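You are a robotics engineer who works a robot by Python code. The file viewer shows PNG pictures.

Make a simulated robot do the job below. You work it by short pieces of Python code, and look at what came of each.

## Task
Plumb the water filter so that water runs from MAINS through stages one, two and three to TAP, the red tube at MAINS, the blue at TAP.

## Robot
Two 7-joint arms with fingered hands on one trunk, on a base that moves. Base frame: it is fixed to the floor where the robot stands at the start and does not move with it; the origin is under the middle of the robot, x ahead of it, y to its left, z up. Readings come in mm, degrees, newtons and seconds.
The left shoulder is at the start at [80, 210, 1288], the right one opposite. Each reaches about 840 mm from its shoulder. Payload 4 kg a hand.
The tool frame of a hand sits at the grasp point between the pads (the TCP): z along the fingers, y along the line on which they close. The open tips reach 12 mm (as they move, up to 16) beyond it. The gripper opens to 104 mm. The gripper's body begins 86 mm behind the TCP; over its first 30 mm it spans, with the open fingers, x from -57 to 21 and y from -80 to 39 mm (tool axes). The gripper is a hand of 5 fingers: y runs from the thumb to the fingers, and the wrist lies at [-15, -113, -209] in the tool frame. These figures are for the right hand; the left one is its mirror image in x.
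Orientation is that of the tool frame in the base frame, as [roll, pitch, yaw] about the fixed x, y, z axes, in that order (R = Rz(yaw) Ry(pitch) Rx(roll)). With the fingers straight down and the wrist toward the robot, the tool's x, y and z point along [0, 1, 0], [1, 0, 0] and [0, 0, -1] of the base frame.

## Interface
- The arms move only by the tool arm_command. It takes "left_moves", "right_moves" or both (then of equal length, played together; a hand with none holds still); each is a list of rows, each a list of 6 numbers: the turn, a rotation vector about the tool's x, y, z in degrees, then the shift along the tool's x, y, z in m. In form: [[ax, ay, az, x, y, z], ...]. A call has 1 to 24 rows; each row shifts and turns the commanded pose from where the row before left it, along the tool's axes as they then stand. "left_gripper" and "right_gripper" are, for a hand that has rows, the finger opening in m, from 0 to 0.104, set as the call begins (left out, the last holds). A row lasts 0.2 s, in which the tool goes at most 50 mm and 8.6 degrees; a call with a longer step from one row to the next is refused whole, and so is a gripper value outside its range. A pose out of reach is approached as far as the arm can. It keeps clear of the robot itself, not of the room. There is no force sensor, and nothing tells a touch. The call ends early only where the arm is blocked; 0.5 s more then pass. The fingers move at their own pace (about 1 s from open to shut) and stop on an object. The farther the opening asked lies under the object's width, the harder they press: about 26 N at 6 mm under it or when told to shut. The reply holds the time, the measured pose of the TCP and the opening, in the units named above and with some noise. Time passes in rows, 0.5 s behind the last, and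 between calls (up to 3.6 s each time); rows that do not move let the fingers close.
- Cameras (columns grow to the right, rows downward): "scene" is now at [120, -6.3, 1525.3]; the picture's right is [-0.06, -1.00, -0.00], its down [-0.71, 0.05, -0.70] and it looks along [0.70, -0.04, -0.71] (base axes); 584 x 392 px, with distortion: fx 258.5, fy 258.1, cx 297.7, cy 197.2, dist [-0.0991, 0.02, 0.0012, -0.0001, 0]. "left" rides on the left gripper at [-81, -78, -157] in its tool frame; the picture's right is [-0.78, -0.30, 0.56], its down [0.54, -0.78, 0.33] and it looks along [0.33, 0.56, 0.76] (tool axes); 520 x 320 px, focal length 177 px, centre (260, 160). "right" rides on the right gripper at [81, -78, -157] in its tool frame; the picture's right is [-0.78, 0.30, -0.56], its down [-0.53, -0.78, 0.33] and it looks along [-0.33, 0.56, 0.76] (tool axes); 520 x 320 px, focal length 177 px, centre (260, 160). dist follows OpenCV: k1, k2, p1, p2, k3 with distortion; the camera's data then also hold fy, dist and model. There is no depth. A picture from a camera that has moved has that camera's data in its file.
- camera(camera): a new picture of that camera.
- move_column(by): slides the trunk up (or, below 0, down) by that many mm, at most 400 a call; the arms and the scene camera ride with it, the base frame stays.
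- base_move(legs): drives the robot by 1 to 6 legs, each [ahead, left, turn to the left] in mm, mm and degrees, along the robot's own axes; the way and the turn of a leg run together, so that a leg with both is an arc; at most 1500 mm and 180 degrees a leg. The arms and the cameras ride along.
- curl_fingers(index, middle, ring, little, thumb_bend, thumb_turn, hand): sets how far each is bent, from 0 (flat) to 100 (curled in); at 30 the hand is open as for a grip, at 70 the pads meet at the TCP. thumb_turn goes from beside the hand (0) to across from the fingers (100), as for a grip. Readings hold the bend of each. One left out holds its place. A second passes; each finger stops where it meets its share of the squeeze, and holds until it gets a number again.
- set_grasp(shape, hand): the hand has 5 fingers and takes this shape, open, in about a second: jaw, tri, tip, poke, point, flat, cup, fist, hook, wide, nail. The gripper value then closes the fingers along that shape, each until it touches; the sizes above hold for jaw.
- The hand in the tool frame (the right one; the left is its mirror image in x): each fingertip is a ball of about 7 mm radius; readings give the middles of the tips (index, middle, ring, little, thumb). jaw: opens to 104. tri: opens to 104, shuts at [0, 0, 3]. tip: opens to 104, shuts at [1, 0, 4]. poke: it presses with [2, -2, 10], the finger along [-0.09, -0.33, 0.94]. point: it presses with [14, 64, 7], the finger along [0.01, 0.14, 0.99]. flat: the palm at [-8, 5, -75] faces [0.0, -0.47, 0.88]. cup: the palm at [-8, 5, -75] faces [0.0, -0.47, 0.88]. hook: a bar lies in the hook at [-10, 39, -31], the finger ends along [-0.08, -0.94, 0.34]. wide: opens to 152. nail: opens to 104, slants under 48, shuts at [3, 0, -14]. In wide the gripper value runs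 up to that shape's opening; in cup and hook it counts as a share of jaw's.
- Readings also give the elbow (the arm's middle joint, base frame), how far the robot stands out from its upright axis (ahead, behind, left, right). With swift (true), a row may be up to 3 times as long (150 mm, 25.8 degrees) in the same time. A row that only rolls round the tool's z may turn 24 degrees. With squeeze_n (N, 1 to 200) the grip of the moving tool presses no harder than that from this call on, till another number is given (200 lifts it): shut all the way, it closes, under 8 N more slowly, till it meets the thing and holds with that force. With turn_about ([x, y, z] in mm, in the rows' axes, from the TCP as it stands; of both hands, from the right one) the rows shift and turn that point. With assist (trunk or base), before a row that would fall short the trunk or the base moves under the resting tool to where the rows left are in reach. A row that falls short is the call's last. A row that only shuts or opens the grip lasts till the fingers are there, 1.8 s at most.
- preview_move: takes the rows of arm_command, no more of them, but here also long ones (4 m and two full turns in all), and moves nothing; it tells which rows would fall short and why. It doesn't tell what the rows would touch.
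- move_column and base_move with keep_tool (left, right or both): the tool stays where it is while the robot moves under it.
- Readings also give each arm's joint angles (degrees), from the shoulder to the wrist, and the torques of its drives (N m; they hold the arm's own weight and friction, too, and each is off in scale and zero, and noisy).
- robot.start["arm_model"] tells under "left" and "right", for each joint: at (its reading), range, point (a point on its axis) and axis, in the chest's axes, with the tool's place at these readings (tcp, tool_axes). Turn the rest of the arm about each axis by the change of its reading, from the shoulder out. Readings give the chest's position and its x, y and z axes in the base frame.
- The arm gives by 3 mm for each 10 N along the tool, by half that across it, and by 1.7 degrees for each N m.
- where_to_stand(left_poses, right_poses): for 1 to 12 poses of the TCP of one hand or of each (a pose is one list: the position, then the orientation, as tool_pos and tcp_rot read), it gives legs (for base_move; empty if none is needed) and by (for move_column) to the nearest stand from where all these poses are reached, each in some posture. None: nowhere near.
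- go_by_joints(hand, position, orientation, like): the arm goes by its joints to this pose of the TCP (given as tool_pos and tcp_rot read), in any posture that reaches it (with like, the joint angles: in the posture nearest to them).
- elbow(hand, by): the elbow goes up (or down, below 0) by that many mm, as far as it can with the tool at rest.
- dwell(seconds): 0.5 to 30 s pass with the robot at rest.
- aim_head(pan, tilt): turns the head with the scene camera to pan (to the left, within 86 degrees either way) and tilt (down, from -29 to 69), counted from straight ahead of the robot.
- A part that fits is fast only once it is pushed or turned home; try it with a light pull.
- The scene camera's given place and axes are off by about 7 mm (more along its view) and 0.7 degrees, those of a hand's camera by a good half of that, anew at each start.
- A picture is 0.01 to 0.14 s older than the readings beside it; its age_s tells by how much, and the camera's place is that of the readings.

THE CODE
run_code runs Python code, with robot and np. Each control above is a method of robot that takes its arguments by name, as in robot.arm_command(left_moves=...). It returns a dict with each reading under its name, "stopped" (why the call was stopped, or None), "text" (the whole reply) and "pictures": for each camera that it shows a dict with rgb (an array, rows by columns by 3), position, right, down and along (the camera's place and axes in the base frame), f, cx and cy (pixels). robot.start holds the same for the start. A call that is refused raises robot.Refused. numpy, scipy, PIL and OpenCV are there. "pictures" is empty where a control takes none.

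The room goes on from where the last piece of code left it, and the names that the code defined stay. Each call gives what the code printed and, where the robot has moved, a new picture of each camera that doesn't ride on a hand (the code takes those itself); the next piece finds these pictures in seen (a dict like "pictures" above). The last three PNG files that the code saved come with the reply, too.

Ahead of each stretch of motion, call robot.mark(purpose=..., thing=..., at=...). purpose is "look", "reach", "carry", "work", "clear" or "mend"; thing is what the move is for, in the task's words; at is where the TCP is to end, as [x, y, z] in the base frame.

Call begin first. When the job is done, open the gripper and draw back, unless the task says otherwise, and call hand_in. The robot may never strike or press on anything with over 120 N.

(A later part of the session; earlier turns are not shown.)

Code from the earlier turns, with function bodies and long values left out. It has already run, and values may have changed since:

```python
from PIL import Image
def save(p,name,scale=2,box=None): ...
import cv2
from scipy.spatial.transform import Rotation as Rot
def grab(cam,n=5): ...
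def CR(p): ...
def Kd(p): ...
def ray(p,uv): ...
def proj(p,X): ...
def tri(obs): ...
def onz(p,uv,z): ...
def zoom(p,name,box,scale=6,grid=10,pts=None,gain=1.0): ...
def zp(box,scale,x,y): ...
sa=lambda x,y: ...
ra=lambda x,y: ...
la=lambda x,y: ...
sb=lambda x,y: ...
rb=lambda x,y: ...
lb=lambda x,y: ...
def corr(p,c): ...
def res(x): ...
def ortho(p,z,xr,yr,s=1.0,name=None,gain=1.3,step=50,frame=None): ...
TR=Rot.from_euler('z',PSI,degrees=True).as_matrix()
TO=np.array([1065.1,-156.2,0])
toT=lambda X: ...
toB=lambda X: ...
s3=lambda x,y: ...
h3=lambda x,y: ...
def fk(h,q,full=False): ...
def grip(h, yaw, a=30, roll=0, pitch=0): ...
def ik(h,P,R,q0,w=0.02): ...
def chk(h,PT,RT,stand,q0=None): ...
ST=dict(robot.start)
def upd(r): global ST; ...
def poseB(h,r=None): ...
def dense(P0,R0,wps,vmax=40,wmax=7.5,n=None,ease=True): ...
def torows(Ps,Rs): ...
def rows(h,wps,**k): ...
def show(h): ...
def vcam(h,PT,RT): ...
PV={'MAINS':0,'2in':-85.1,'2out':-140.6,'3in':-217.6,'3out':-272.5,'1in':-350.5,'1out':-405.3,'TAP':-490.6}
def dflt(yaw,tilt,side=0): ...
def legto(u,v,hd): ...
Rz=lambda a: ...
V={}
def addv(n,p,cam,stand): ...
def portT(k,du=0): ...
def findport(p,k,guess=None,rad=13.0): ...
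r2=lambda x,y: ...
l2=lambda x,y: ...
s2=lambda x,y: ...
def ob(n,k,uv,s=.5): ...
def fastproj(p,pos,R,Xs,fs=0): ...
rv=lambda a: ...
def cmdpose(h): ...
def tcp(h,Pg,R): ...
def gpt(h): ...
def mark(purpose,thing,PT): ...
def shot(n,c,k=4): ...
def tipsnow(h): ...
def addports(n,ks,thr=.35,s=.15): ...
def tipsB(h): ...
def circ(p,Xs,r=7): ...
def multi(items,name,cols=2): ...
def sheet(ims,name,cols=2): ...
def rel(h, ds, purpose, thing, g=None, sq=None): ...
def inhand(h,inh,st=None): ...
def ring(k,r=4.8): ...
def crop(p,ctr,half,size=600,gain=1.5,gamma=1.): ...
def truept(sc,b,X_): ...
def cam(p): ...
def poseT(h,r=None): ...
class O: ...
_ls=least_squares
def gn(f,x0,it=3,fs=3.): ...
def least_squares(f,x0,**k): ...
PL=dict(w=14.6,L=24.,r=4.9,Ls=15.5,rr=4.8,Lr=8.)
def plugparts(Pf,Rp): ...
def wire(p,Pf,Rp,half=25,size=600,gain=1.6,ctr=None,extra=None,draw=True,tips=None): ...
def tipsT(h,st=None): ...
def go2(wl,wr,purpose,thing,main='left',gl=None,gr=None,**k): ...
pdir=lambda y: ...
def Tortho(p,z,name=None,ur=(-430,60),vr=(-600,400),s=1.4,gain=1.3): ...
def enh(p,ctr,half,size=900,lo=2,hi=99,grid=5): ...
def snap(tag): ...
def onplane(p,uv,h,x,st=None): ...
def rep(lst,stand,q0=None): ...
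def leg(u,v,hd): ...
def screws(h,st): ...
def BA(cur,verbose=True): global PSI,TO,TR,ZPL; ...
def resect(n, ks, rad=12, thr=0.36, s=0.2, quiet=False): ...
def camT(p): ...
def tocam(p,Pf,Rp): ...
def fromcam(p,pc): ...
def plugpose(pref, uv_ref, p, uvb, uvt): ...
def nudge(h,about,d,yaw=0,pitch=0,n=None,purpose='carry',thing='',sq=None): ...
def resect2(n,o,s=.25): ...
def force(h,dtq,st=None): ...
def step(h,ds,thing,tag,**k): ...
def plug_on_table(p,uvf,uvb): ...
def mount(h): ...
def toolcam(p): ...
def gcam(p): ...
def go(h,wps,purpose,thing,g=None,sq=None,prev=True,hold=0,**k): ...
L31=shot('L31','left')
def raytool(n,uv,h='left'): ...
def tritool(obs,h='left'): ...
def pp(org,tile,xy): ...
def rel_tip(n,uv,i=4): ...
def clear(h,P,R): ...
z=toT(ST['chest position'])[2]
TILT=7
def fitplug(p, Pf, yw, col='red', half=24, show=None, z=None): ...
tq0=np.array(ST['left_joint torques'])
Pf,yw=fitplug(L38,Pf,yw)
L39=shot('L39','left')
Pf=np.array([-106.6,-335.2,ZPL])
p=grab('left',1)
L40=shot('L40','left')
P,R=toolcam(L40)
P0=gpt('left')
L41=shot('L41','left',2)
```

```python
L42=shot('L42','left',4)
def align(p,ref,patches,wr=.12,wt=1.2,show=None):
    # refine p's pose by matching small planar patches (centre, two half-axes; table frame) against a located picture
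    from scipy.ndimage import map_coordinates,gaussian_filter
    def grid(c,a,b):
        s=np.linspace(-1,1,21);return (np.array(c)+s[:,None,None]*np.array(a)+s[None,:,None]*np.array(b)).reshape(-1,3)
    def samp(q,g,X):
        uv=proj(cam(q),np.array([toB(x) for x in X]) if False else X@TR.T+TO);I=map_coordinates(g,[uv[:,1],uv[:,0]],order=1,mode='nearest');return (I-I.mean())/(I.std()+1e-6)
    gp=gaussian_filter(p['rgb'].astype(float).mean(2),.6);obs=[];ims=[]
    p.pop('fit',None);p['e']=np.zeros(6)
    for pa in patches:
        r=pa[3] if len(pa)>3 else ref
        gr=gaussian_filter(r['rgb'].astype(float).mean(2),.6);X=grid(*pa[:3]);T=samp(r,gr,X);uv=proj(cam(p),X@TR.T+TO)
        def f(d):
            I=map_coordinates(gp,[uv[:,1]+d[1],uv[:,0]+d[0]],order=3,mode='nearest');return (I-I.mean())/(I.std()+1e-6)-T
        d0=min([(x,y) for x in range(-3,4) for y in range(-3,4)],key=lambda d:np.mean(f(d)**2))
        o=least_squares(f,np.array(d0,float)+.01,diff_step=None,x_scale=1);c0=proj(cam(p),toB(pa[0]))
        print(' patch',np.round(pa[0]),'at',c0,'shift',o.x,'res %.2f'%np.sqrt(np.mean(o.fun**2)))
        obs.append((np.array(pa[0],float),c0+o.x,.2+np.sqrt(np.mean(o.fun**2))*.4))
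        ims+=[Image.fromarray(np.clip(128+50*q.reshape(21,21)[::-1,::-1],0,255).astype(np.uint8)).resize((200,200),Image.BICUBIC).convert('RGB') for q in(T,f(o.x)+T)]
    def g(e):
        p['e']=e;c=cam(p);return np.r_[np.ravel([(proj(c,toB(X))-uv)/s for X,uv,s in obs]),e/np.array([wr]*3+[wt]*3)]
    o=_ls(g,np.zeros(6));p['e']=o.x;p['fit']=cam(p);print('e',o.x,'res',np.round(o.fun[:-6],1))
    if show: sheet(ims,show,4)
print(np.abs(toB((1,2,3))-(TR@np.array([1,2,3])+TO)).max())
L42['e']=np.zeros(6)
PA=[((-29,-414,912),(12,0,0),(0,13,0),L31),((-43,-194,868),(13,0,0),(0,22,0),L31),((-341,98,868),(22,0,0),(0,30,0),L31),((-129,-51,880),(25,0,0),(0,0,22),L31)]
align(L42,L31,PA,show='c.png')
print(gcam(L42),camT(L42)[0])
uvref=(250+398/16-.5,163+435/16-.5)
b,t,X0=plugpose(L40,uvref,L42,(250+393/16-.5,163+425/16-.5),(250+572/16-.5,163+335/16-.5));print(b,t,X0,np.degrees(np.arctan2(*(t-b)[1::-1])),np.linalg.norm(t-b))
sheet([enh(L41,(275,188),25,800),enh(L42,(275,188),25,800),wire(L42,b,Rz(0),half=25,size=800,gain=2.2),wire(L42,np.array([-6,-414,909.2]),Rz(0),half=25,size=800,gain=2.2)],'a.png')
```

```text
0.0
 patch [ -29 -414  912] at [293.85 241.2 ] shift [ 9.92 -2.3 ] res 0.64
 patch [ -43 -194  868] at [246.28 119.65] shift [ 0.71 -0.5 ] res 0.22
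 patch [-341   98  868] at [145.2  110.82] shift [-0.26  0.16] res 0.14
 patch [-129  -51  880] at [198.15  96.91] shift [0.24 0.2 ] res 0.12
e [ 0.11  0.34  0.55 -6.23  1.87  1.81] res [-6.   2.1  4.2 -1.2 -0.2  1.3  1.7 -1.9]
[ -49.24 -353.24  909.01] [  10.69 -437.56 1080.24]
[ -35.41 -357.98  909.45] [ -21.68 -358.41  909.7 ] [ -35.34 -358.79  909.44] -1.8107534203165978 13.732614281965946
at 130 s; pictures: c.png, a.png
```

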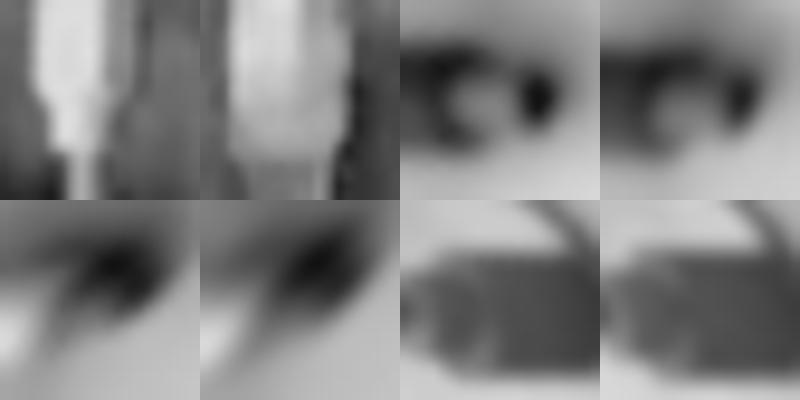

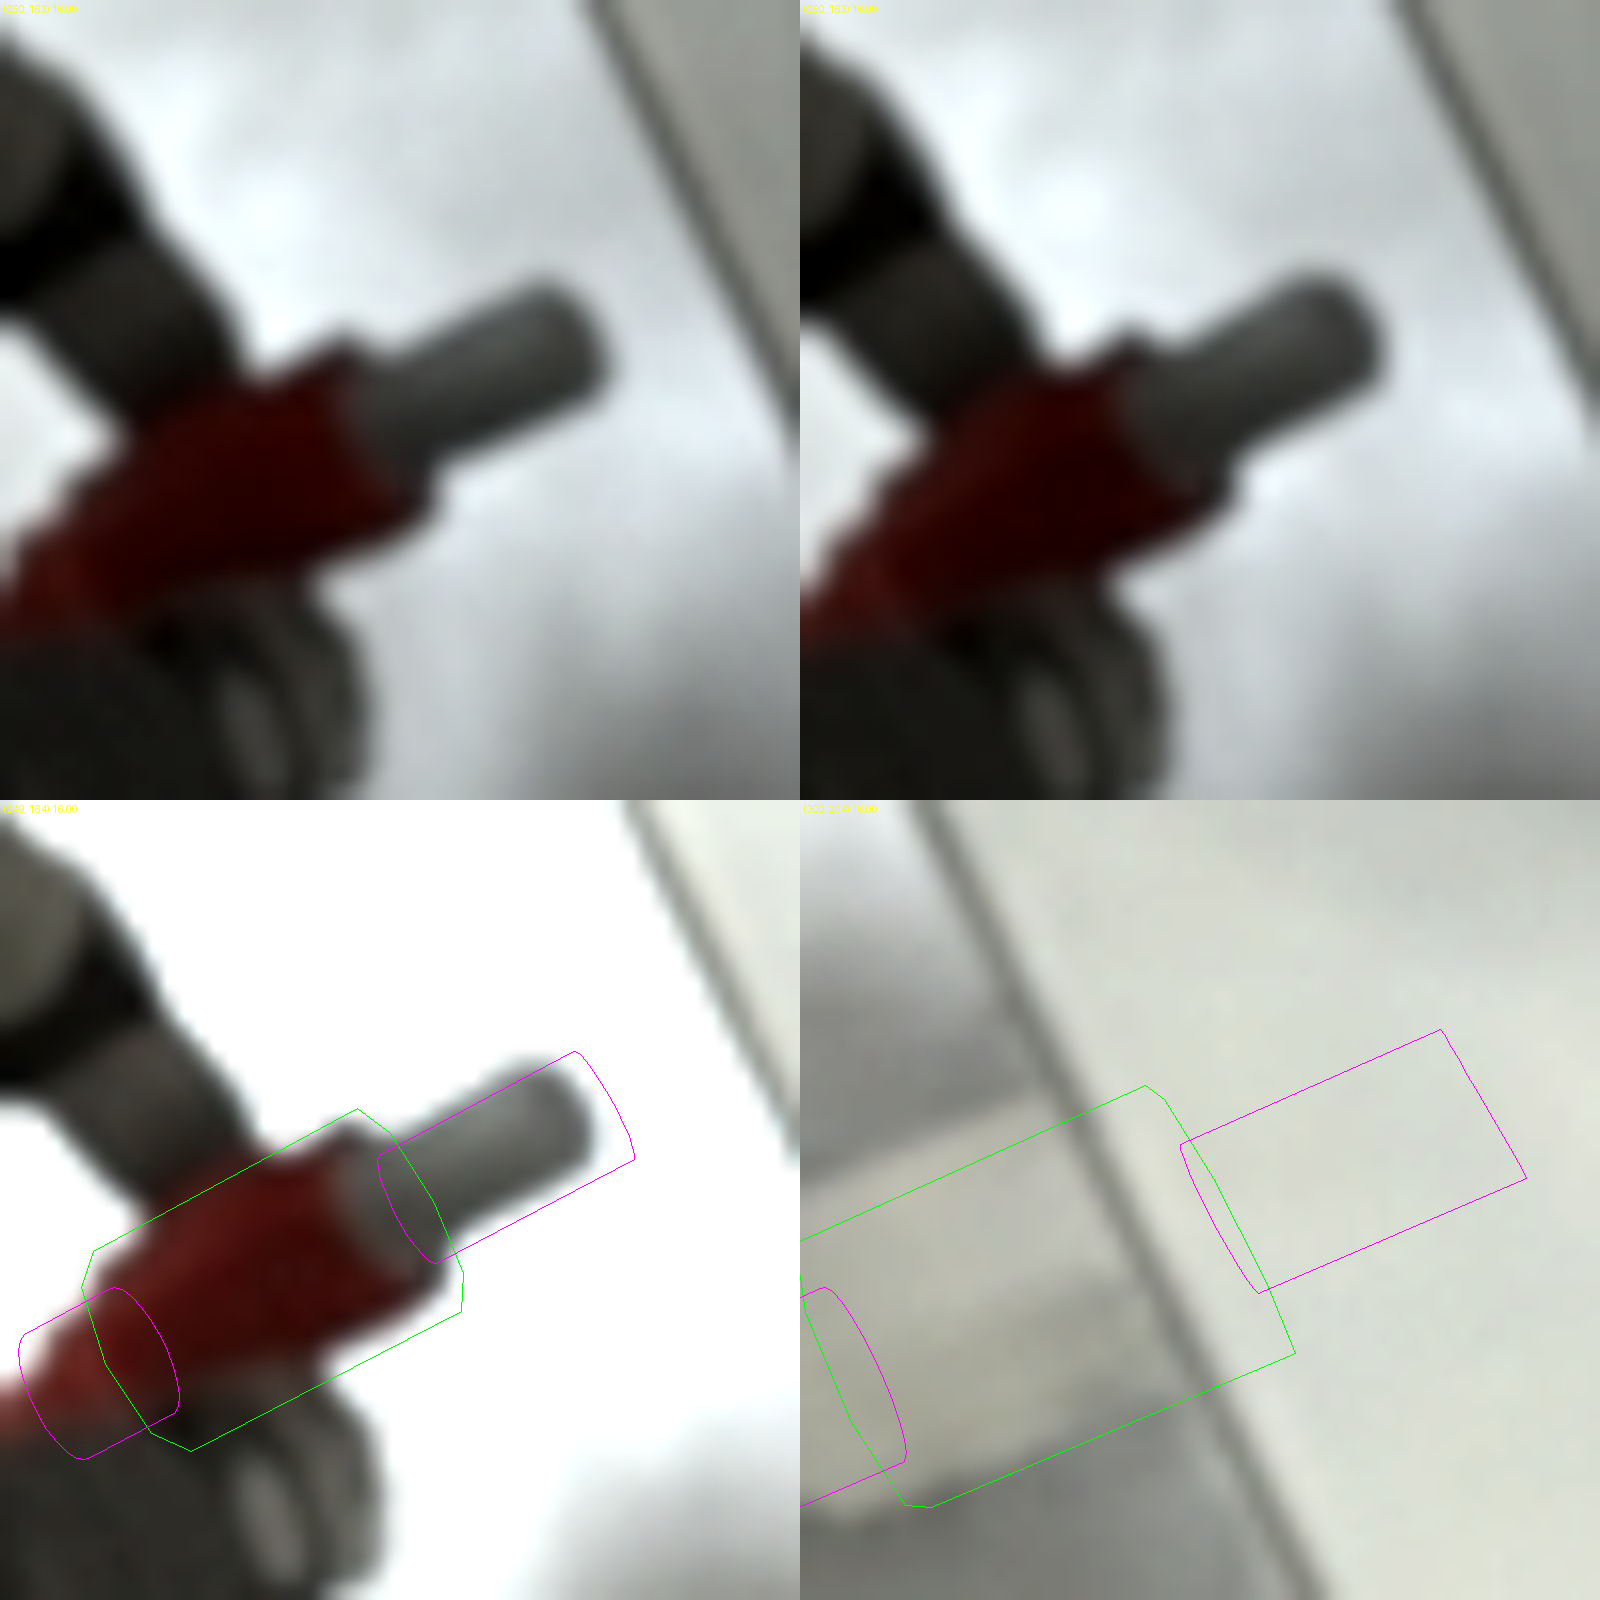

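```python
ims=[]
for n in['L40','L41','L42']:
    p=V[n];a=p['rgb'][168:210,244:294].astype(float)
    l=np.log(a.mean(2)+8);l=(l-l.min())/(l.max()-l.min())*255
    r=(a[...,0]-a[...,1])/(a.sum(2)+10);r=np.clip(r/r.max(),0,1)*255
    for q in(l,r): ims.append(Image.fromarray(q.astype(np.uint8)).resize((600,504),Image.BICUBIC).convert('RGB').crop((0,0,600,600)))
sheet([ims[i] for i in(0,2,4,1,3,5)],'a.png',3)
```

```text
at 130 s; pictures: a.png
```

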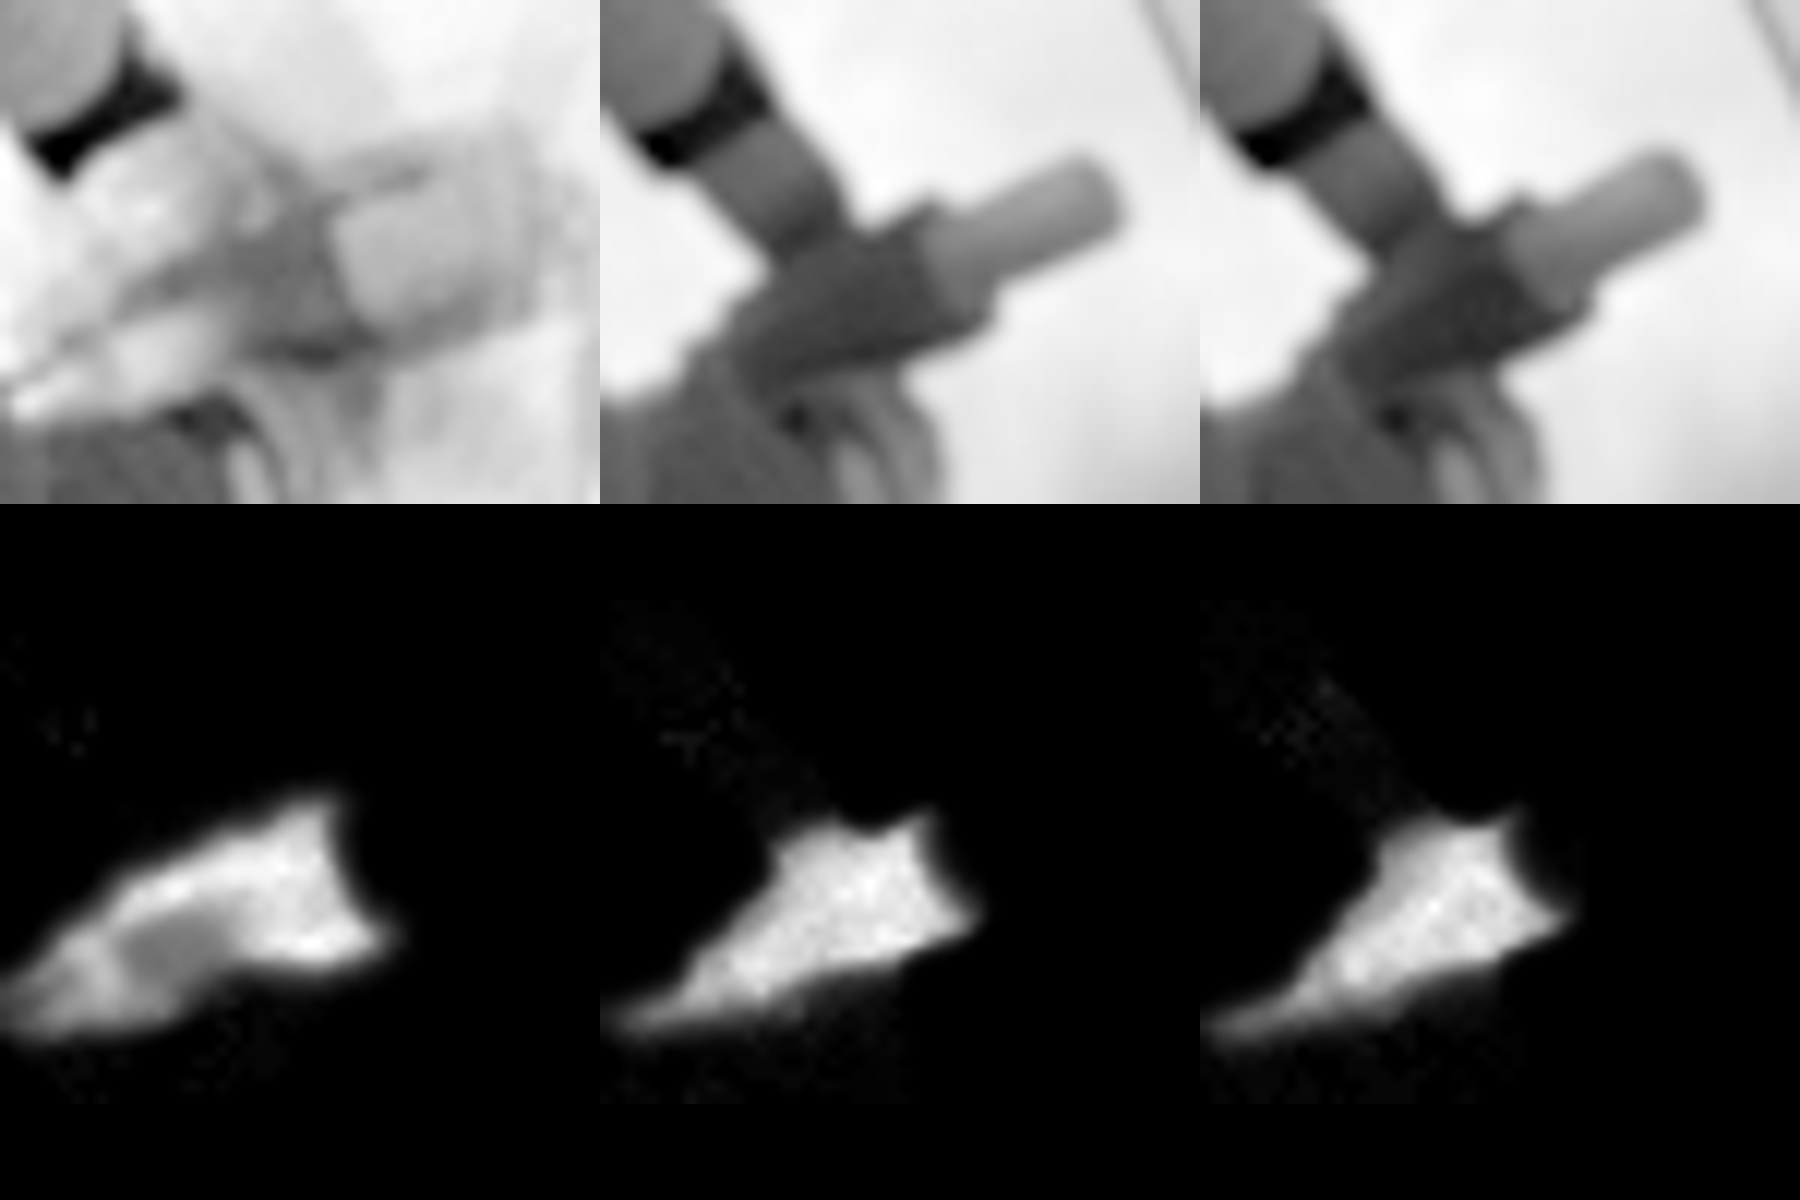

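```python
import time as _t
print(PL)
SH=dict(w=13.6,L=21.5,Ls=15.3,r=3.9,rc=5.8,Lr=7.,rr=4.6)
_t24=np.linspace(0,2*np.pi,24,endpoint=False);_t8=np.radians(22.5+45*np.arange(8))
def _cyl(a,b,r,t=_t24): return np.array([[x,r*np.cos(u),r*np.sin(u)] for x in(a,b) for u in t])
def shp(S): return [_cyl(-S['L']-S['Lr'],-S['L']-S['Lr']-25,2.6),_cyl(-S['L'],-S['L']-S['Lr'],S['rr']),_cyl(0,-S['L'],S['w']/2/np.cos(np.pi/8),_t8),_cyl(0,.01,S['rc']),_cyl(0,S['Ls'],S['r'])]
def Ryp(yaw,pitch): return Rot.from_euler('ZY',[yaw,-pitch],degrees=True).as_matrix()
class PF:
    def __init__(s,p,box=None,tips=True):
        s.p=p;s.h=p['cam'];c=cam(p);s.o,s.Rc=camT(p);s.f=c['f'];s.c=np.array([c['cx'],c['cy']])
        s.box=box or((246,168,296,210) if s.h=='left' else(224,168,274,210));x0,y0,x1,y1=s.box
        s.I=p['rgb'][y0:y1,x0:x1].astype(float);s.yy,s.xx=np.mgrid[y0:y1,x0:x1]
    def uv(s,X): Xc=(X-s.o)@s.Rc;return Xc[...,:2]/Xc[...,2:]*s.f+s.c
    def rend(s,Pf,Rp,parts,sig=.8):
        x0,y0,x1,y1=s.box;k=4;H,W=y1-y0,x1-x0;front=(s.o-Pf)@Rp[:,0]>0
        def m(qs):
            im=np.zeros((H*k*4,W*k*4),np.uint8)
            for q in qs: cv2.fillConvexPoly(im,cv2.convexHull((((s.uv(q@Rp.T+Pf)+.5-[x0,y0])*k*4-.5)*16).astype(np.int32)),255,8,4)
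            return im
        body=m(parts[:3]);st=m(parts[3:] if front else parts[4:])
        if front: body=body&~st
        else: st=st&~body
        out=[]
        for im in(body,st):
            a=cv2.resize(im,(W*k,H*k),interpolation=cv2.INTER_AREA).astype(np.float32)/255
            out.append(cv2.resize(cv2.GaussianBlur(a,(0,0),sig*k),(W,H),interpolation=cv2.INTER_AREA))
        return out
    def setmask(s,Pf,Rp,parts,cut=-5.5,rear=False):
        a,b=s.rend(Pf,Rp,parts);w=cv2.dilate(((a+b)>.4).astype(np.uint8),cv2.getStructuringElement(cv2.MORPH_ELLIPSE,(7,7)))>0
        A,B=s.uv(Pf),s.uv(Pf+10*Rp[:,0]);e=(B-A)/np.linalg.norm(B-A);s.al=((s.xx-A[0])*e[0]+(s.yy-A[1])*e[1]);s.ac=(-(s.xx-A[0])*e[1]+(s.yy-A[1])*e[0])
        s.w=w&(s.al>cut)
    def res(s,Pf,Rp,parts,img=False):
        a,b=s.rend(Pf,Rp,parts);g=1-a-b;w=s.w
        A=np.stack([g,g*s.al/10,g*s.ac/10,a,b,b*s.ac/10,b*s.al/10],-1);co=np.linalg.lstsq(A[w],s.I[w],rcond=None)[0]
        if img: return np.where(w[...,None],A@co,s.I)
        return ((A[w]@co-s.I[w])/s.I[w].std()).ravel()
def gn_(f,x,h,it=6):
    x=np.array(x,float)
    for i in range(it):
        r=f(x);J=np.array([(f(x+np.eye(len(x))[j]*h[j])-r)/h[j] for j in range(len(x))]).T
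        d=np.linalg.lstsq(J,-r,rcond=None)[0];x+=np.clip(d,-6*np.array(h),6*np.array(h))
    r=f(x);return x,np.sqrt(np.mean(r**2)),np.sqrt(np.diag(np.linalg.inv(J.T@J))*np.mean(r**2)*6)
for n in('L41','L42'): V[n].pop('fit',None);V[n]['e']=np.zeros(6)
def pose_in(p,x,dz=0):
    # x = axial, sideways, yaw, pitch of the plug about the pinch
    Q=gcam(p);Rp=Ryp(x[2],x[3]);return Q+[0,x[1],dz]+Rp[:,0]*x[0],Rp
ims=[];fits={}
for n,x0 in[('L22',[12,-3,0,0]),('L24',[12,-3,0,0]),('L31',[13,-2,-3,0]),('L41',[13,-4,0,4]),('L42',[13,-4,0,10])]:
    p=V[n];F=PF(p);Q=gcam(p);parts=shp(SH)
    ps=lambda x:(Q+[0,x[1],0]+Ryp(x[2],x[3])[:,0]*x[0],Ryp(x[2],x[3]))
    F.setmask(*ps(x0),parts);t0=_t.time()
    if n<'L40':
        def f(x):
            S=dict(SH,Ls=x[3],r=x[4],w=x[5]);return F.res(*ps([x[0],x[1],x[2],0]),shp(S))
        x,rms,sd=gn_(f,x0[:3]+[15.3,3.9,13.6],[.3,.3,1,.3,.2,.3]);pp_=ps(list(x[:3])+[0]);parts=shp(dict(SH,Ls=x[3],r=x[4],w=x[5]))
    else:
        x,rms,sd=gn_(lambda x:F.res(*ps(x),parts),x0,[.3,.3,1,1.5]);pp_=ps(x)
    print(n,x,round(rms,3),sd,round(_t.time()-t0,2))
    for q in(F.I,F.res(*pp_,parts,True)): ims.append(Image.fromarray(np.clip(q*1.2,0,255).astype(np.uint8)).resize((400,336),Image.BICUBIC).crop((0,0,400,400)))
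sheet(ims[0::2]+ims[1::2],'a.png',5)
```

```text
{'w': 14.0, 'L': 21.5, 'r': 4.05, 'Ls': 15.0, 'rr': 4.8, 'Lr': 7.0}
L22 [10.3  -5.12  0.63 15.93  4.35 13.93] 0.313 [0.21 0.21 0.78 0.28 0.12 0.36] 0.23
L24 [11.06 -5.11  5.15 16.12  4.15 14.03] 0.395 [0.23 0.24 0.98 0.41 0.16 0.39] 0.21
L31 [12.94 -3.63 -1.3  15.61  4.38 12.72] 0.148 [0.08 0.08 0.39 0.15 0.07 0.1 ] 0.21
L41 [13.44 -4.28 -4.15  6.83] 0.226 [0.16 0.12 0.88 1.67] 0.11
L42 [13.11 -4.14 -4.08 12.16] 0.298 [0.27 0.18 1.05 1.93] 0.09
at 130 s; pictures: a.png
```

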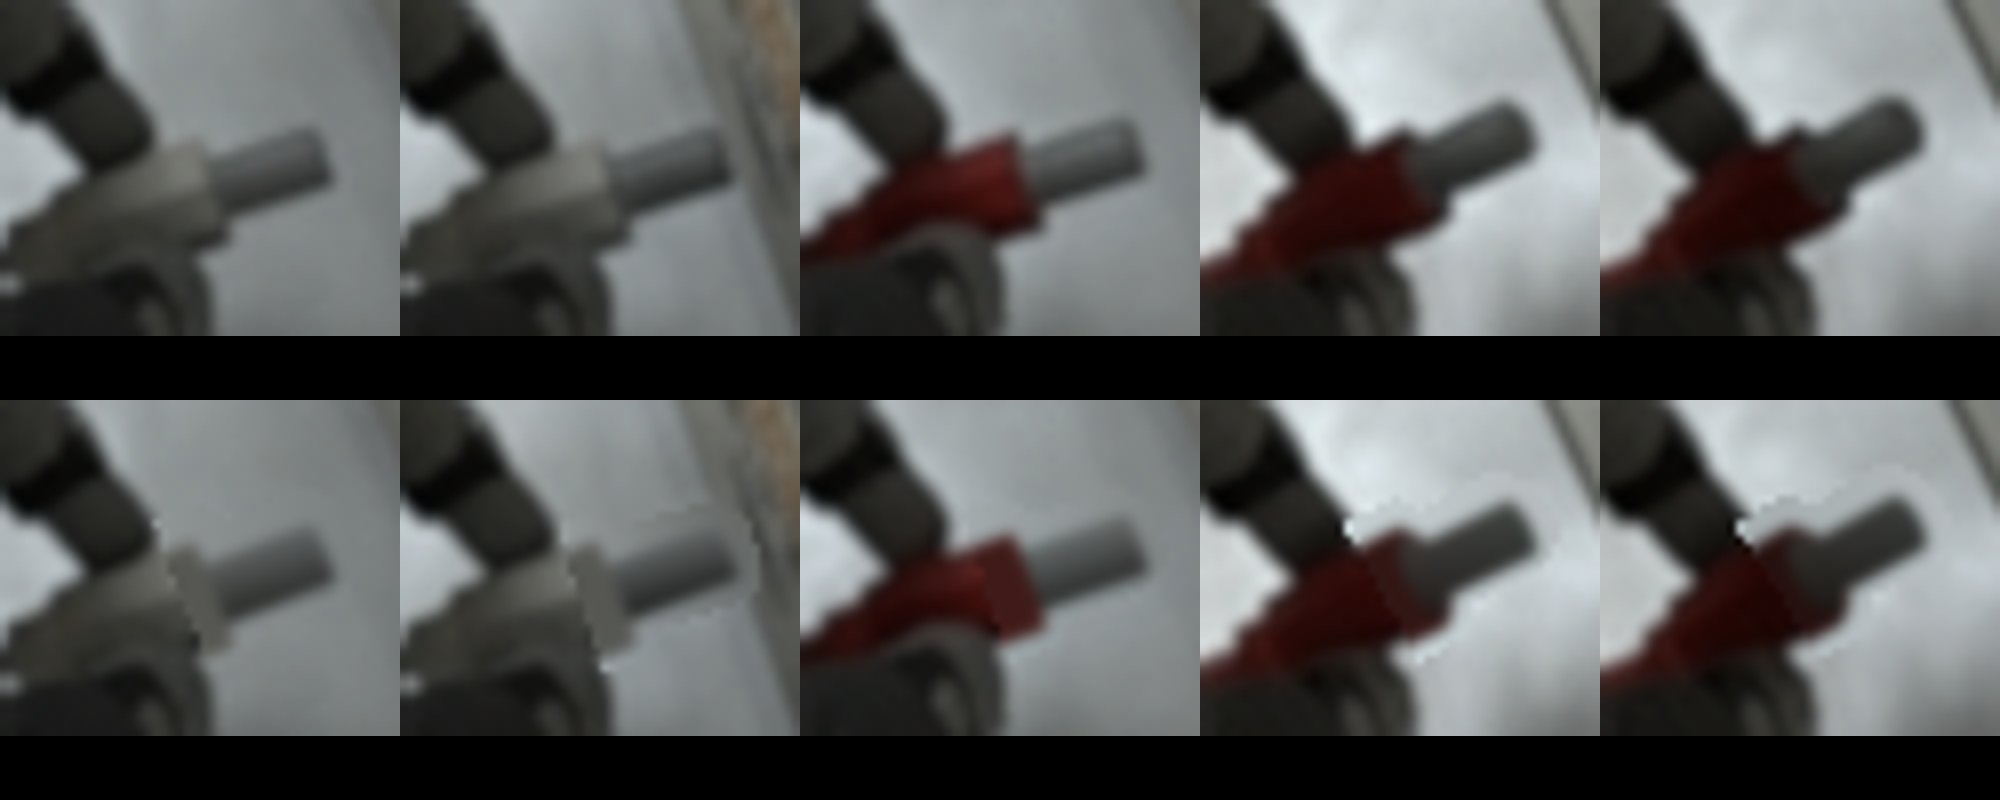

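```python
from scipy.ndimage import map_coordinates,gaussian_filter
SH.update(Ls=15.7,r=4.25,w=13.3);parts=shp(SH)
def fith(p,x0,dz=0.,free=(0,1,2,3),cut=-3.5,it=6,parts=None,y0=0.):
    parts=parts or shp(SH);F=PF(p);Q=gcam(p);x0=np.array(x0,float);Ry=Rz(y0)
    def ps(v):
        x=x0.copy();x[list(free)]=v;R_=Ryp(y0+x[2],x[3]);return Q+Ry@[0,x[1],dz]+R_[:,0]*x[0],R_
    v=x0[list(free)];h=np.array([.3,.3,1,1.5])[list(free)]
    for k in range(2):
        F.setmask(*ps(v),parts,cut);v,rms,sd=gn_(lambda v:F.res(*ps(v),parts),v,h,it//2+1)
    x=x0.copy();x[list(free)]=v;Pf_,R_=ps(v)
    F.pair=[Image.fromarray(np.clip(q*1.3,0,255).astype(np.uint8)).resize((600,504),Image.BICUBIC).crop((0,0,600,600)) for q in(F.I,F.res(Pf_,R_,parts,True))]
    return x,rms,sd,Pf_,R_,F
ims=[]
x,rms,sd,Pf_,R_,F=fith(L40,[14,-3,0,0],dz=ZPL-gcam(L40)[2],free=(0,1,2),cut=-8,y0=-83.5);print('L40',x,rms,sd,ZPL-gcam(L40)[2]);ims+=F.pair
for n in('L41','L42'):
    for cut in(-2.5,-4):
        x,rms,sd,Pf_,R_,F=fith(V[n],[13.3,-4,-3,10],dz=.3,cut=cut);print(n,x,rms,sd,'tip',Pf_+R_[:,0]*SH['Ls'])
    ims+=F.pair
sheet(ims[0::2]+ims[1::2],'a.png',3)
def prof(p,A,B,n=81,wid=(0,0,0)):
    s=np.linspace(0,1,n)[:,None];g=p['rgb'].astype(float).mean(2);o=[]
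    for t in np.linspace(-1,1,7):
        X=np.array(A)*(1-s)+np.array(B)*s+t*np.array(wid);uv=proj(cam(p),X@TR.T+TO);o.append(map_coordinates(g,[uv[:,1],uv[:,0]],order=3))
    return np.mean(o,0)
def edges(y,A,B):
    g=np.gradient(gaussian_filter(y,1));x=np.linspace(A,B,len(y))
    def pk(i): return x[i]+(x[1]-x[0])*.5*(g[i-1]-g[i+1])/(g[i-1]-2*g[i]+g[i+1])
    return pk(np.argmax(g[1:-1])+1),pk(np.argmin(g[1:-1])+1)
for n in('L31','L33','L41','L42'):
    a,b=edges(prof(V[n],(-19,-428,909.2),(-19,-400,909.2),wid=(4,0,0)),-428,-400)
    e1=edges(prof(V[n],(-8,-330,970),(8,-330,970),wid=(0,8,0)),-8,8)
    print(n,'white plug edges',round(a,2),round(b,2),'mid',round((a+b)/2,2),'box edge',np.round(e1,2),camT(V[n])[0])
align(L42,L31,PA[1:]);print(gcam(L42))
```

```text
L40 [13.25 -4.03 -4.18  0.  ] 0.25546720091382397 [0.14 0.26 1.24] 0.32128976131946274
L41 [13.57 -4.37 -4.92  9.08] 0.12238965579189043 [0.09 0.08 0.42 0.79] tip [ -14.29 -361.27  913.94]
L41 [13.54 -4.49 -4.58  9.  ] 0.13414361199937322 [0.11 0.08 0.46 0.89] tip [ -14.3  -361.21  913.9 ]
L42 [13.85 -4.62 -5.66 17.74] 0.12870407103605955 [0.15 0.08 0.43 0.73] tip [ -15.51 -362.02  917.97]
L42 [13.74 -4.55 -5.57 17.2 ] 0.14714217007327302 [0.15 0.09 0.52 0.81] tip [ -15.53 -361.91  917.67]
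L31 white plug edges -418.81 -404.55 mid -411.68 box edge [ 1.31 -0.37] [ -45.36 -436.1  1090.71]
L33 white plug edges -418.84 -404.53 mid -411.69 box edge [ 1.61 -0.07] [ -24.89 -436.5  1093.75]
L41 white plug edges -421.55 -405.43 mid -413.49 box edge [3.92 2.36] [  17.72 -438.69 1079.96]
L42 white plug edges -421.6 -405.47 mid -413.54 box edge [3.97 2.41] [  17.27 -438.91 1079.61]
 patch [ -43 -194  868] at [246.28 119.65] shift [ 0.71 -0.5 ] res 0.22
 patch [-341   98  868] at [145.2  110.82] shift [-0.26  0.16] res 0.14
 patch [-129  -51  880] at [198.15  96.91] shift [0.24 0.2 ] res 0.12
e [ 0.03  0.05  0.08 -1.2   0.34  0.58] res [-0.9  1.2  1.  -0.3 -0.2 -1. ]
[ -44.69 -354.16  908.59]
at 130 s; pictures: a.png
```

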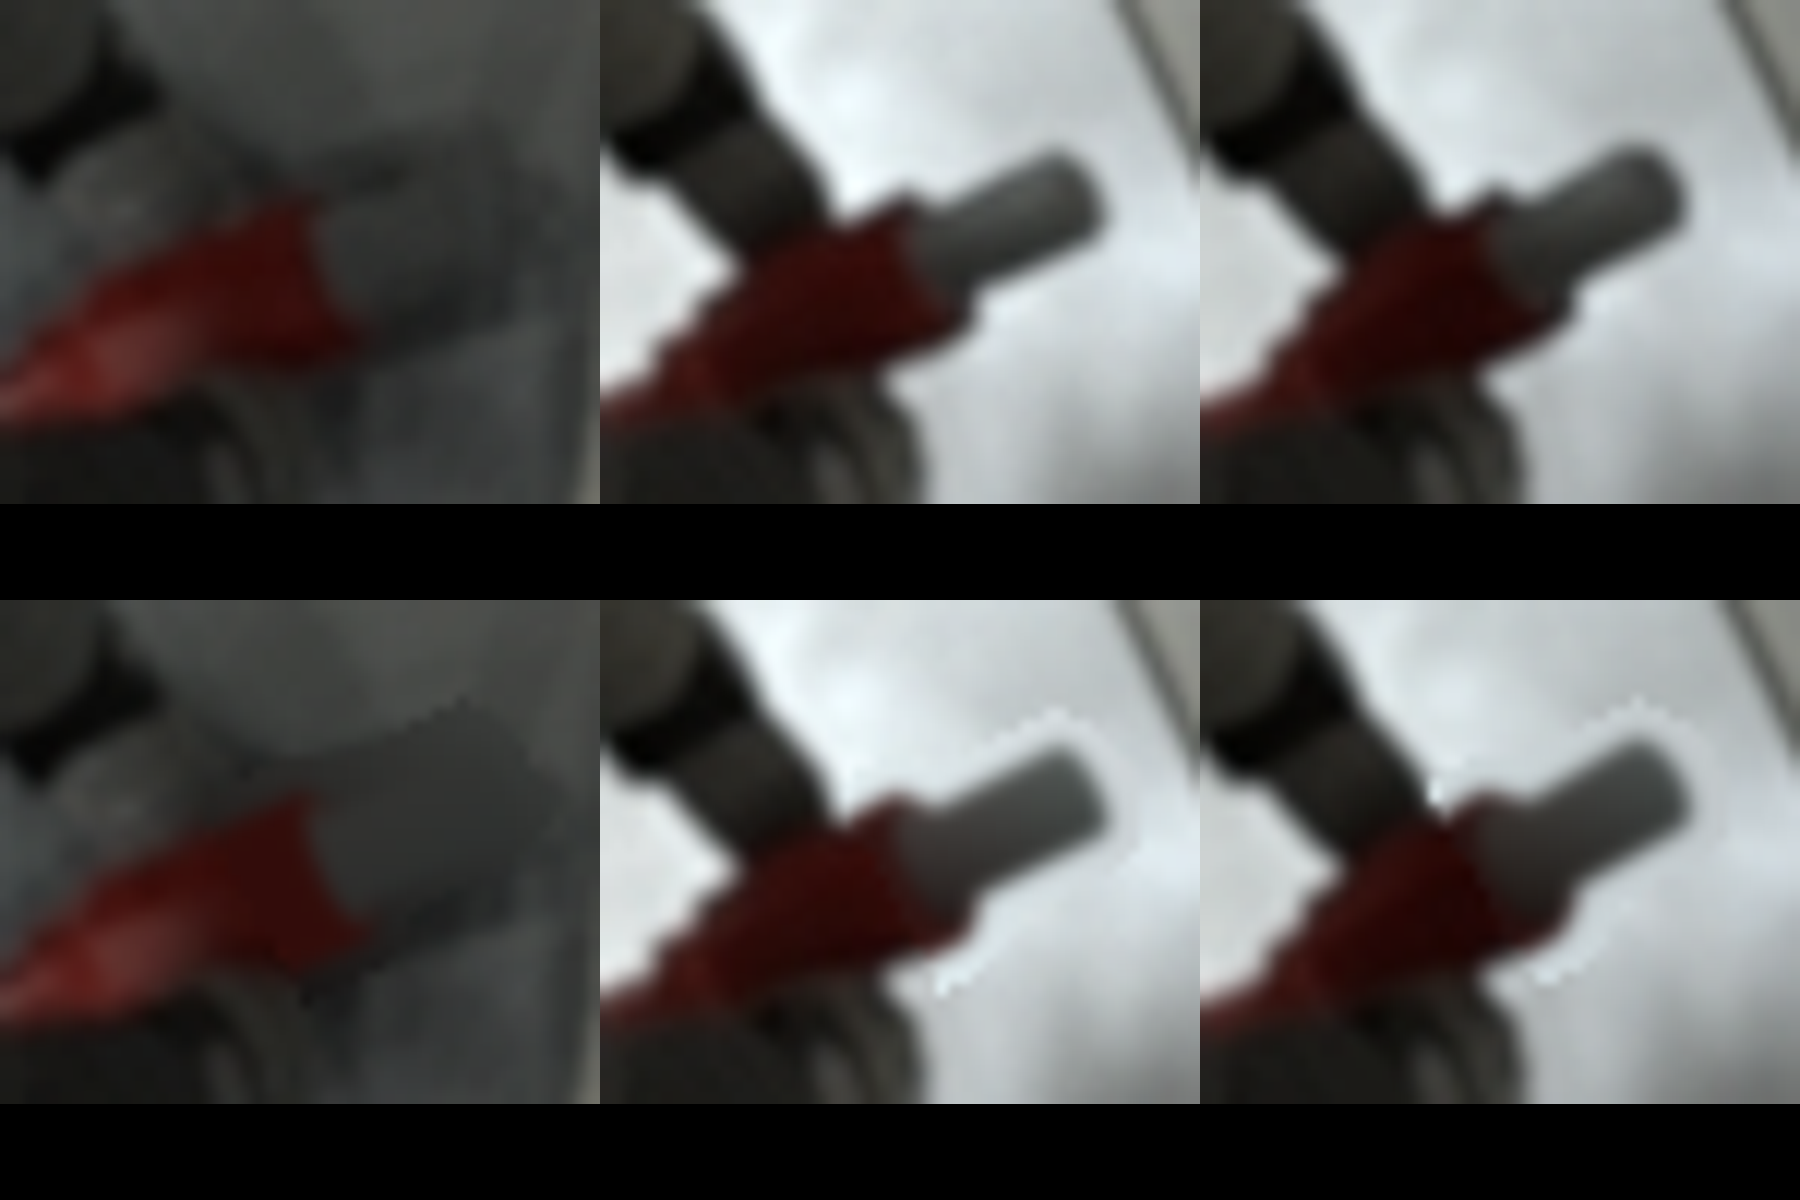

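```python
tq0=np.array(ST['left_joint torques'])
p=shot('L43','left',1)
dn=[-6,-10,-10,-7,-4,-3,-2,-1.5]
rel('left',[(0,0,z) for z in dn],'mend','red tube plug')
L44=shot('L44','left',3)
x,rms,sd,Pf_,R_,F=fith(p,[13.6,-4.5,-5,22],dz=.3,cut=-2.5);print('L43',x,rms,sd);ims=F.pair
x,rms,sd,Pf_,R_,F=fith(L44,[13.6,-4.5,-5,3],dz=.3,cut=-3);print('L44',x,rms,sd,Pf_);ims=ims+F.pair
print(gcam(L44),ST['left_fingertips'],force('left',np.array(ST['left_joint torques'])-tq0)[0])
sheet(ims,'a.png',2)
Image.fromarray(np.clip(L44['rgb']*1.3,0,255).astype(np.uint8)).resize((1560,960),Image.BICUBIC).save('b.png')
```

```text
pinch [ -44.27 -354.09  868.1 ] moved [ -0.61   0.1  -41.  ] turn [-0.09  0.   -0.01] open 9.5 stopped None tq [0.81, 15.79, -1.75, 4.08, -0.41, -0.12, -0.06]
L43 [14.5  -4.55 -7.06 21.99] 0.12247808004736296 [0.15 0.08 0.46 0.59]
L44 [ 17.34  -6.15 -15.17  28.99] 0.35685095750507195 [0.92 0.5  1.33 2.  ] [ -30.42 -365.27  877.31]
[ -45.06 -355.15  868.6 ] [[-0.7, 9.7, 4.2], [8.4, -1.8, -58.6], [24.8, -4.3, -66.4], [36.8, -4.5, -71.6], [0.0, -16.0, 2.9]] [ 0.36  0.71 -6.6 ]
at 136 s; pictures: scene, a.png, b.png
```

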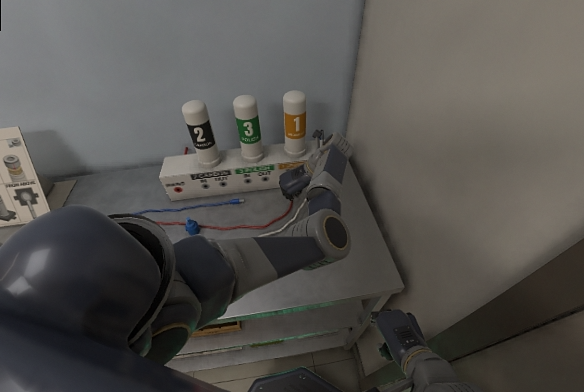

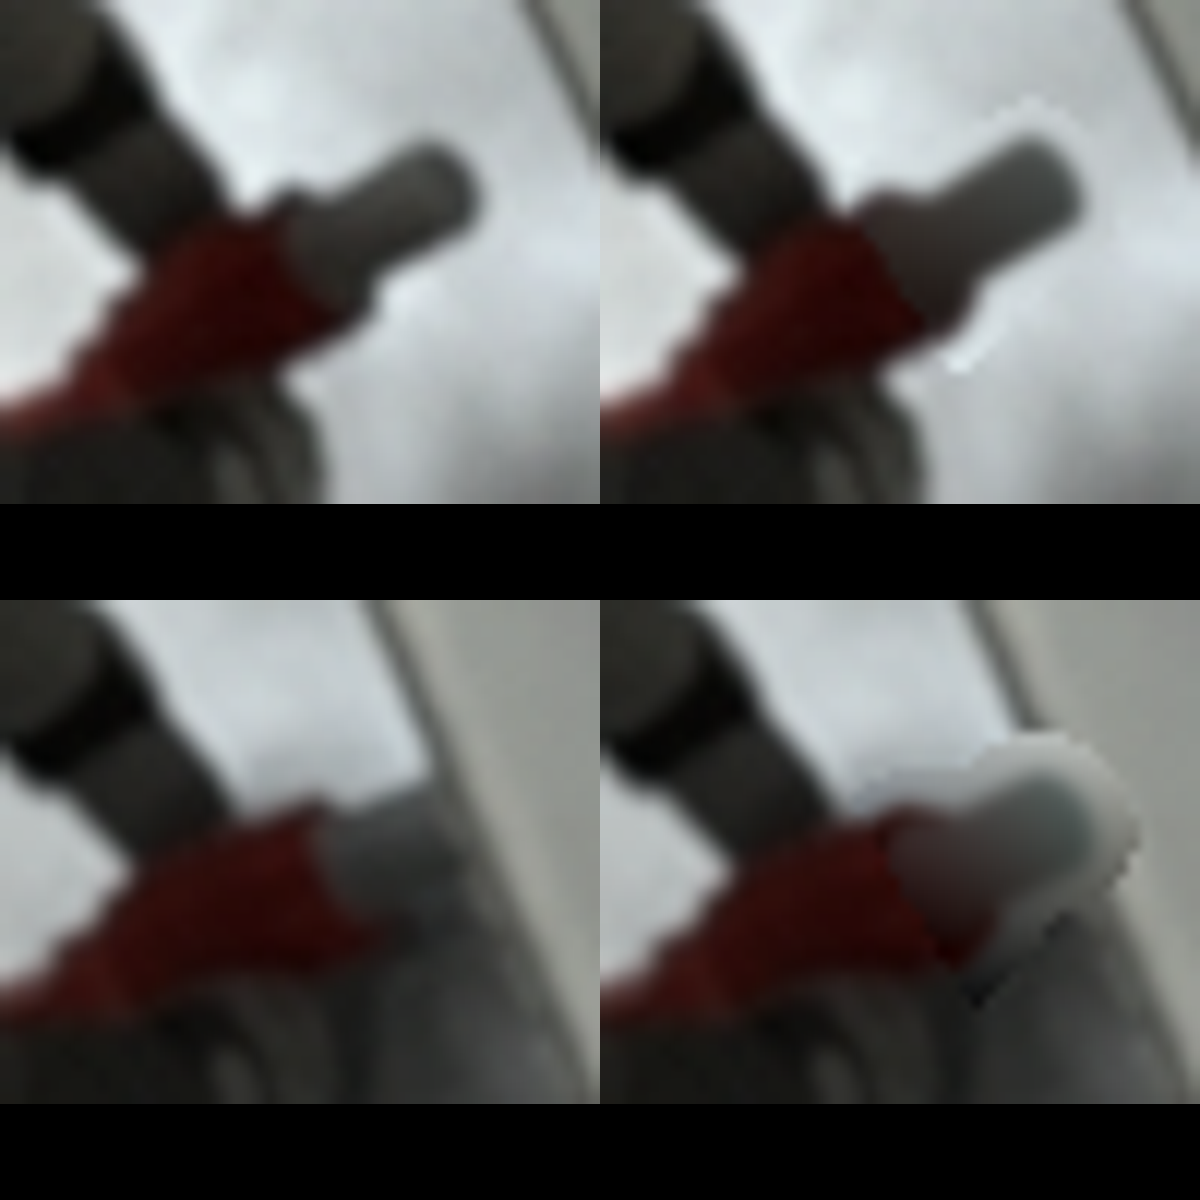

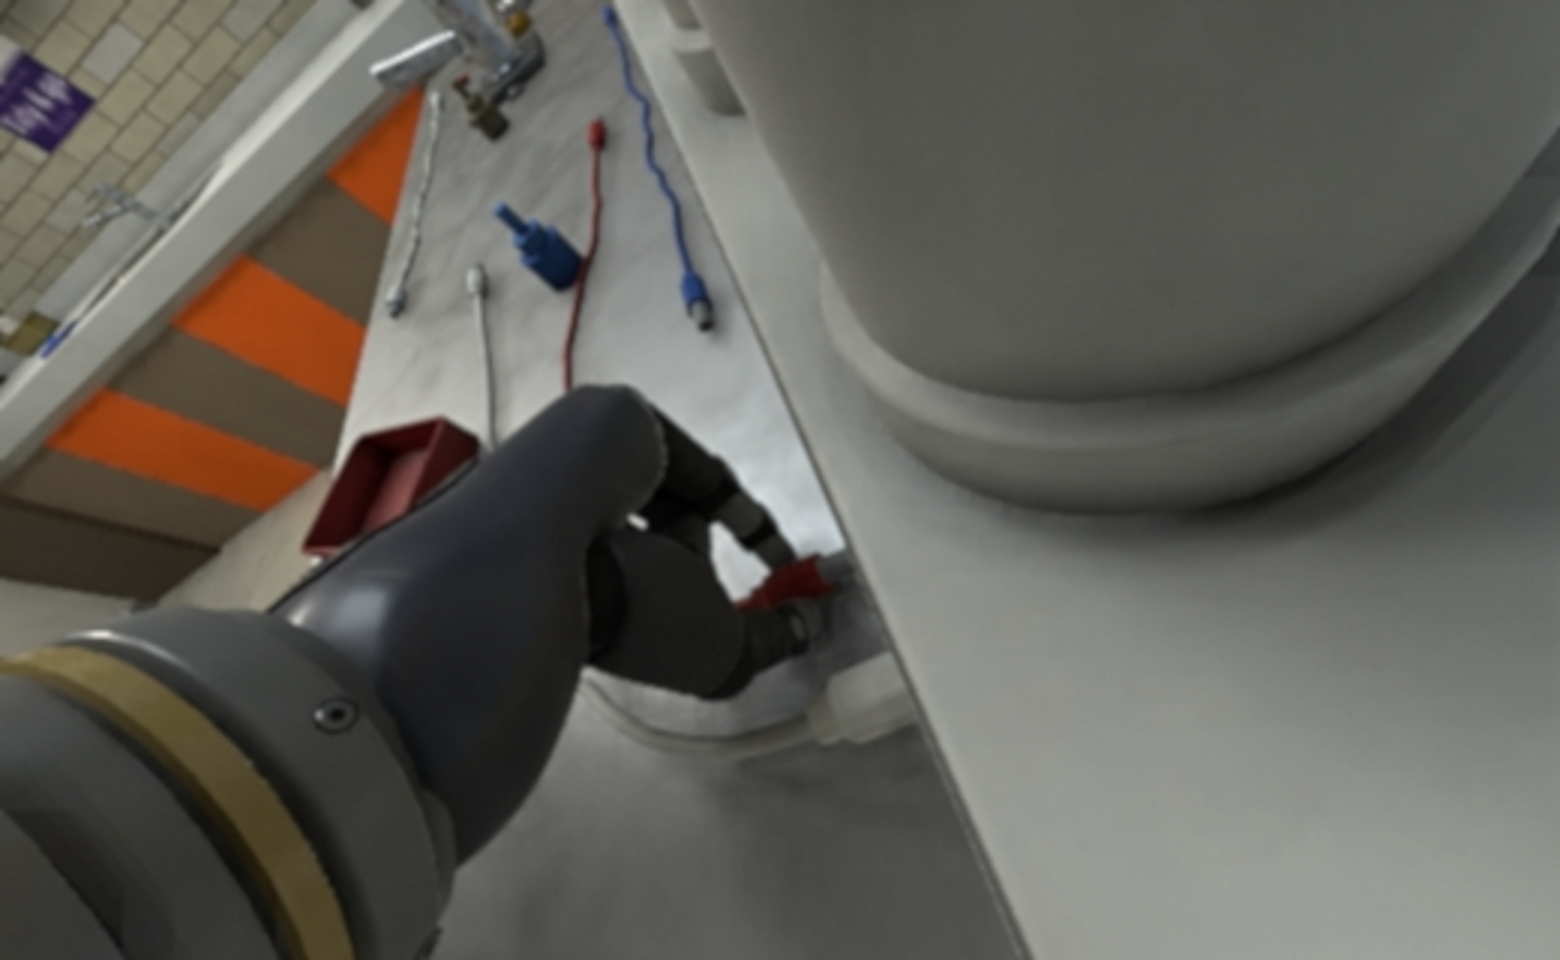

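```python
for n in('L31','L33','L41','L43','L44'):
    q=dict(V[n]);
    if n>'L40': q.pop('fit',None);q['e']=np.zeros(6)
    print(n,[np.round(edges(prof(q,(u,-428,909.2),(u,-400,909.2),wid=(2,0,0)),-428,-400),2) for u in(-19,-24,-31.5,-45)],camT(q)[0])
g0=gcam(L44);align(L44,L31,PA[1:]);print(gcam(L44)-g0)
for n in('L31','L33'):
    q=dict(V[n]);g1=gcam(q);q.pop('fit');q['e']=np.zeros(6);print(n,'corr',g1-gcam(q))
x,rms,sd,Pf_,R_,F=fith(L44,[13.6,-4.5,-5,0],dz=.3,cut=-3,free=(0,1),it=4);print(x)
import matplotlib
matplotlib.use('Agg');import matplotlib.pyplot as plt
plt.figure(figsize=(10,6))
for n in('L31','L33','L41','L44'):
    q=dict(V[n]);
    if n>'L40': q.pop('fit',None);q['e']=np.zeros(6)
    y=prof(q,(-22,-428,909.2),(-22,-400,909.2),wid=(3,0,0));plt.plot(np.linspace(-428,-400,81),y,label=n)
plt.legend();plt.grid();plt.savefig('a.png')
z=toT(ST['chest position'])[2]
rep([('1in','left',(-15,PV['1in']+3,906),3,8,-4.5)],(-703,-252,-40,z),ST['left_joint angles']);print(clear('left',np.array([-18,PV['1in']+3.5,909.]),grip('left',3,8,-4.5)))
```

```text
L31 [array([-418.84, -404.56]), array([-414.03, -404.49]), array([-414.4 , -406.79]), array([-414.56, -408.61])] [ -45.36 -436.1  1090.71]
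L33 [array([-418.83, -404.49]), array([-418.85, -404.44]), array([-418.1 , -406.48]), array([-414.81, -408.23])] [ -24.89 -436.5  1093.75]
L41 [array([-421.54, -405.4 ]), array([-421.37, -405.41]), array([-418.98, -407.82]), array([-415.59, -410.47])] [  17.72 -438.69 1079.96]
L43 [array([-421.58, -405.51]), array([-421.34, -405.42]), array([-418.98, -407.72]), array([-415.59, -410.78])] [  17.27 -438.91 1079.61]
L44 [array([-422.01, -405.53]), array([-421.93, -405.46]), array([-419.47, -407.83]), array([-410.15, -414.27])] [  15.7  -439.37 1039.59]
 patch [ -43 -194  868] at [234.2  104.38] shift [-0.31  0.13] res 0.27
 patch [-341   98  868] at [132.31 101.93] shift [-1.18  0.09] res 0.20
 patch [-129  -51  880] at [184.9   83.45] shift [-0.52  0.68] res 0.19
e [ 0.04  0.15  0.04 -0.13 -0.54  0.48] res [-0.5  0.8  1.3  0.5 -0.4 -1.5]
[ 0.51  0.69 -0.28]
L31 corr [0.24 1.67 0.15]
L33 corr [ 0.71  1.95 -0.56]
[14.11 -4.92 -5.    0.  ]
Traceback (most recent call last):
  File "code88", line 9, in <module>
    import matplotlib
ModuleNotFoundError: No module named 'matplotlib'
at 136 s; pictures: none, as the robot has not moved
```

```python
z=toT(ST['chest position'])[2]
rep([('1in','left',(-15,PV['1in']+5,906),3,8,-4.5)],(-703,-252,-40,z),ST['left_joint angles']);print(clear('left',np.array([-18,PV['1in']+5,909.]),grip('left',3,8,-4.5)))
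def enter(h,k,tag,corr_,x0,thing,dz=.3,depth=5.,rate=.7):
    global tq0
    t0=_t.time();tq0=np.array(ST[h+'_joint torques'])
    p=shot(tag,h,2)
    x,rms,sd,Pf_,R_,F=fith(p,x0,dz=dz,cut=-2.8,it=4)
    T=Pf_+R_[:,0]*SH['Ls']+corr_;print('fit',x,round(rms,3),sd,'tip',T,'g',gcam(p)+corr_,'took',round(_t.time()-t0,2))
    sheet(F.pair,'a.png',2)
    if rms>.33 or abs(x[0]-x0[0])>2.5 or not -8<x[3]<16: print('fit doubtful');return None
    d=np.array([-2.-T[0],PV[k]-T[1],909.2+.3-rate-T[2]]);lev=(x[0]+SH['Ls'])*np.sin(np.radians(x[3]))+rate
    ds=[d*[.3,.6,.6],d*[.45,.4,.4],d*[.25,0,0],(2.2,0,-.3),(2.2,0,-.3),((depth-2.4)/2,0,lev*.4),((depth-2.4)/2,0,lev*.4)]
    rel(h,ds,'work',thing)
    q=shot(tag+'b',h,3);print('d',d,'lev',lev,'asked',np.sum(ds,0),'got',gcam(q)-gcam(p),'g',gcam(q)+corr_,'F',force(h,np.array(ST[h+'_joint torques'])-tq0)[0],ST[h+'_fingertips'])
    return q
P0=gpt('left')
go('left',[(P0+[-.5,0,8],poseT('left')[1],6),((-47.5,P0[1]+1.5,909.3),grip('left',3,8,-4.5),13)],'carry','red tube plug',sq=22)
q=enter('left','1in','L45',np.array([-.5,1.3,-.5]),[14,-4.7,-2,4],'red tube plug')
if q: Image.fromarray(np.clip(q['rgb']*1.3,0,255).astype(np.uint8)).resize((1560,960),Image.BICUBIC).save('b.png')
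```

```text
stand (-703, -252, -40, np.float64(1249.066251786272))
  1in left err 0.0 [ -3.  71.  54.  14. -89. -98. 127.] elb [-315. -343. 1141.] wr [ -52. -484. 1102.] d 590
16.0
5 rows; pinch [ -46.84 -351.9   906.52] err [ 0.64  0.67 -2.79] rot err [ 0.21 -0.38 -0.24] open 7.9 q [-14.8, 64.1, 54.7, 36.1, -87.7, -100.1, 118.2] elb [-370. -366. 1109.]
fit [ 15.29  -2.24  15.17 -29.63] 0.336 [0.21 0.36 2.49 3.42] tip [ -21.25 -347.85  891.  ] g [ -47.25 -352.66  906.02] took 2.68
fit doubtful
at 141 s; pictures: scene, a.png
```

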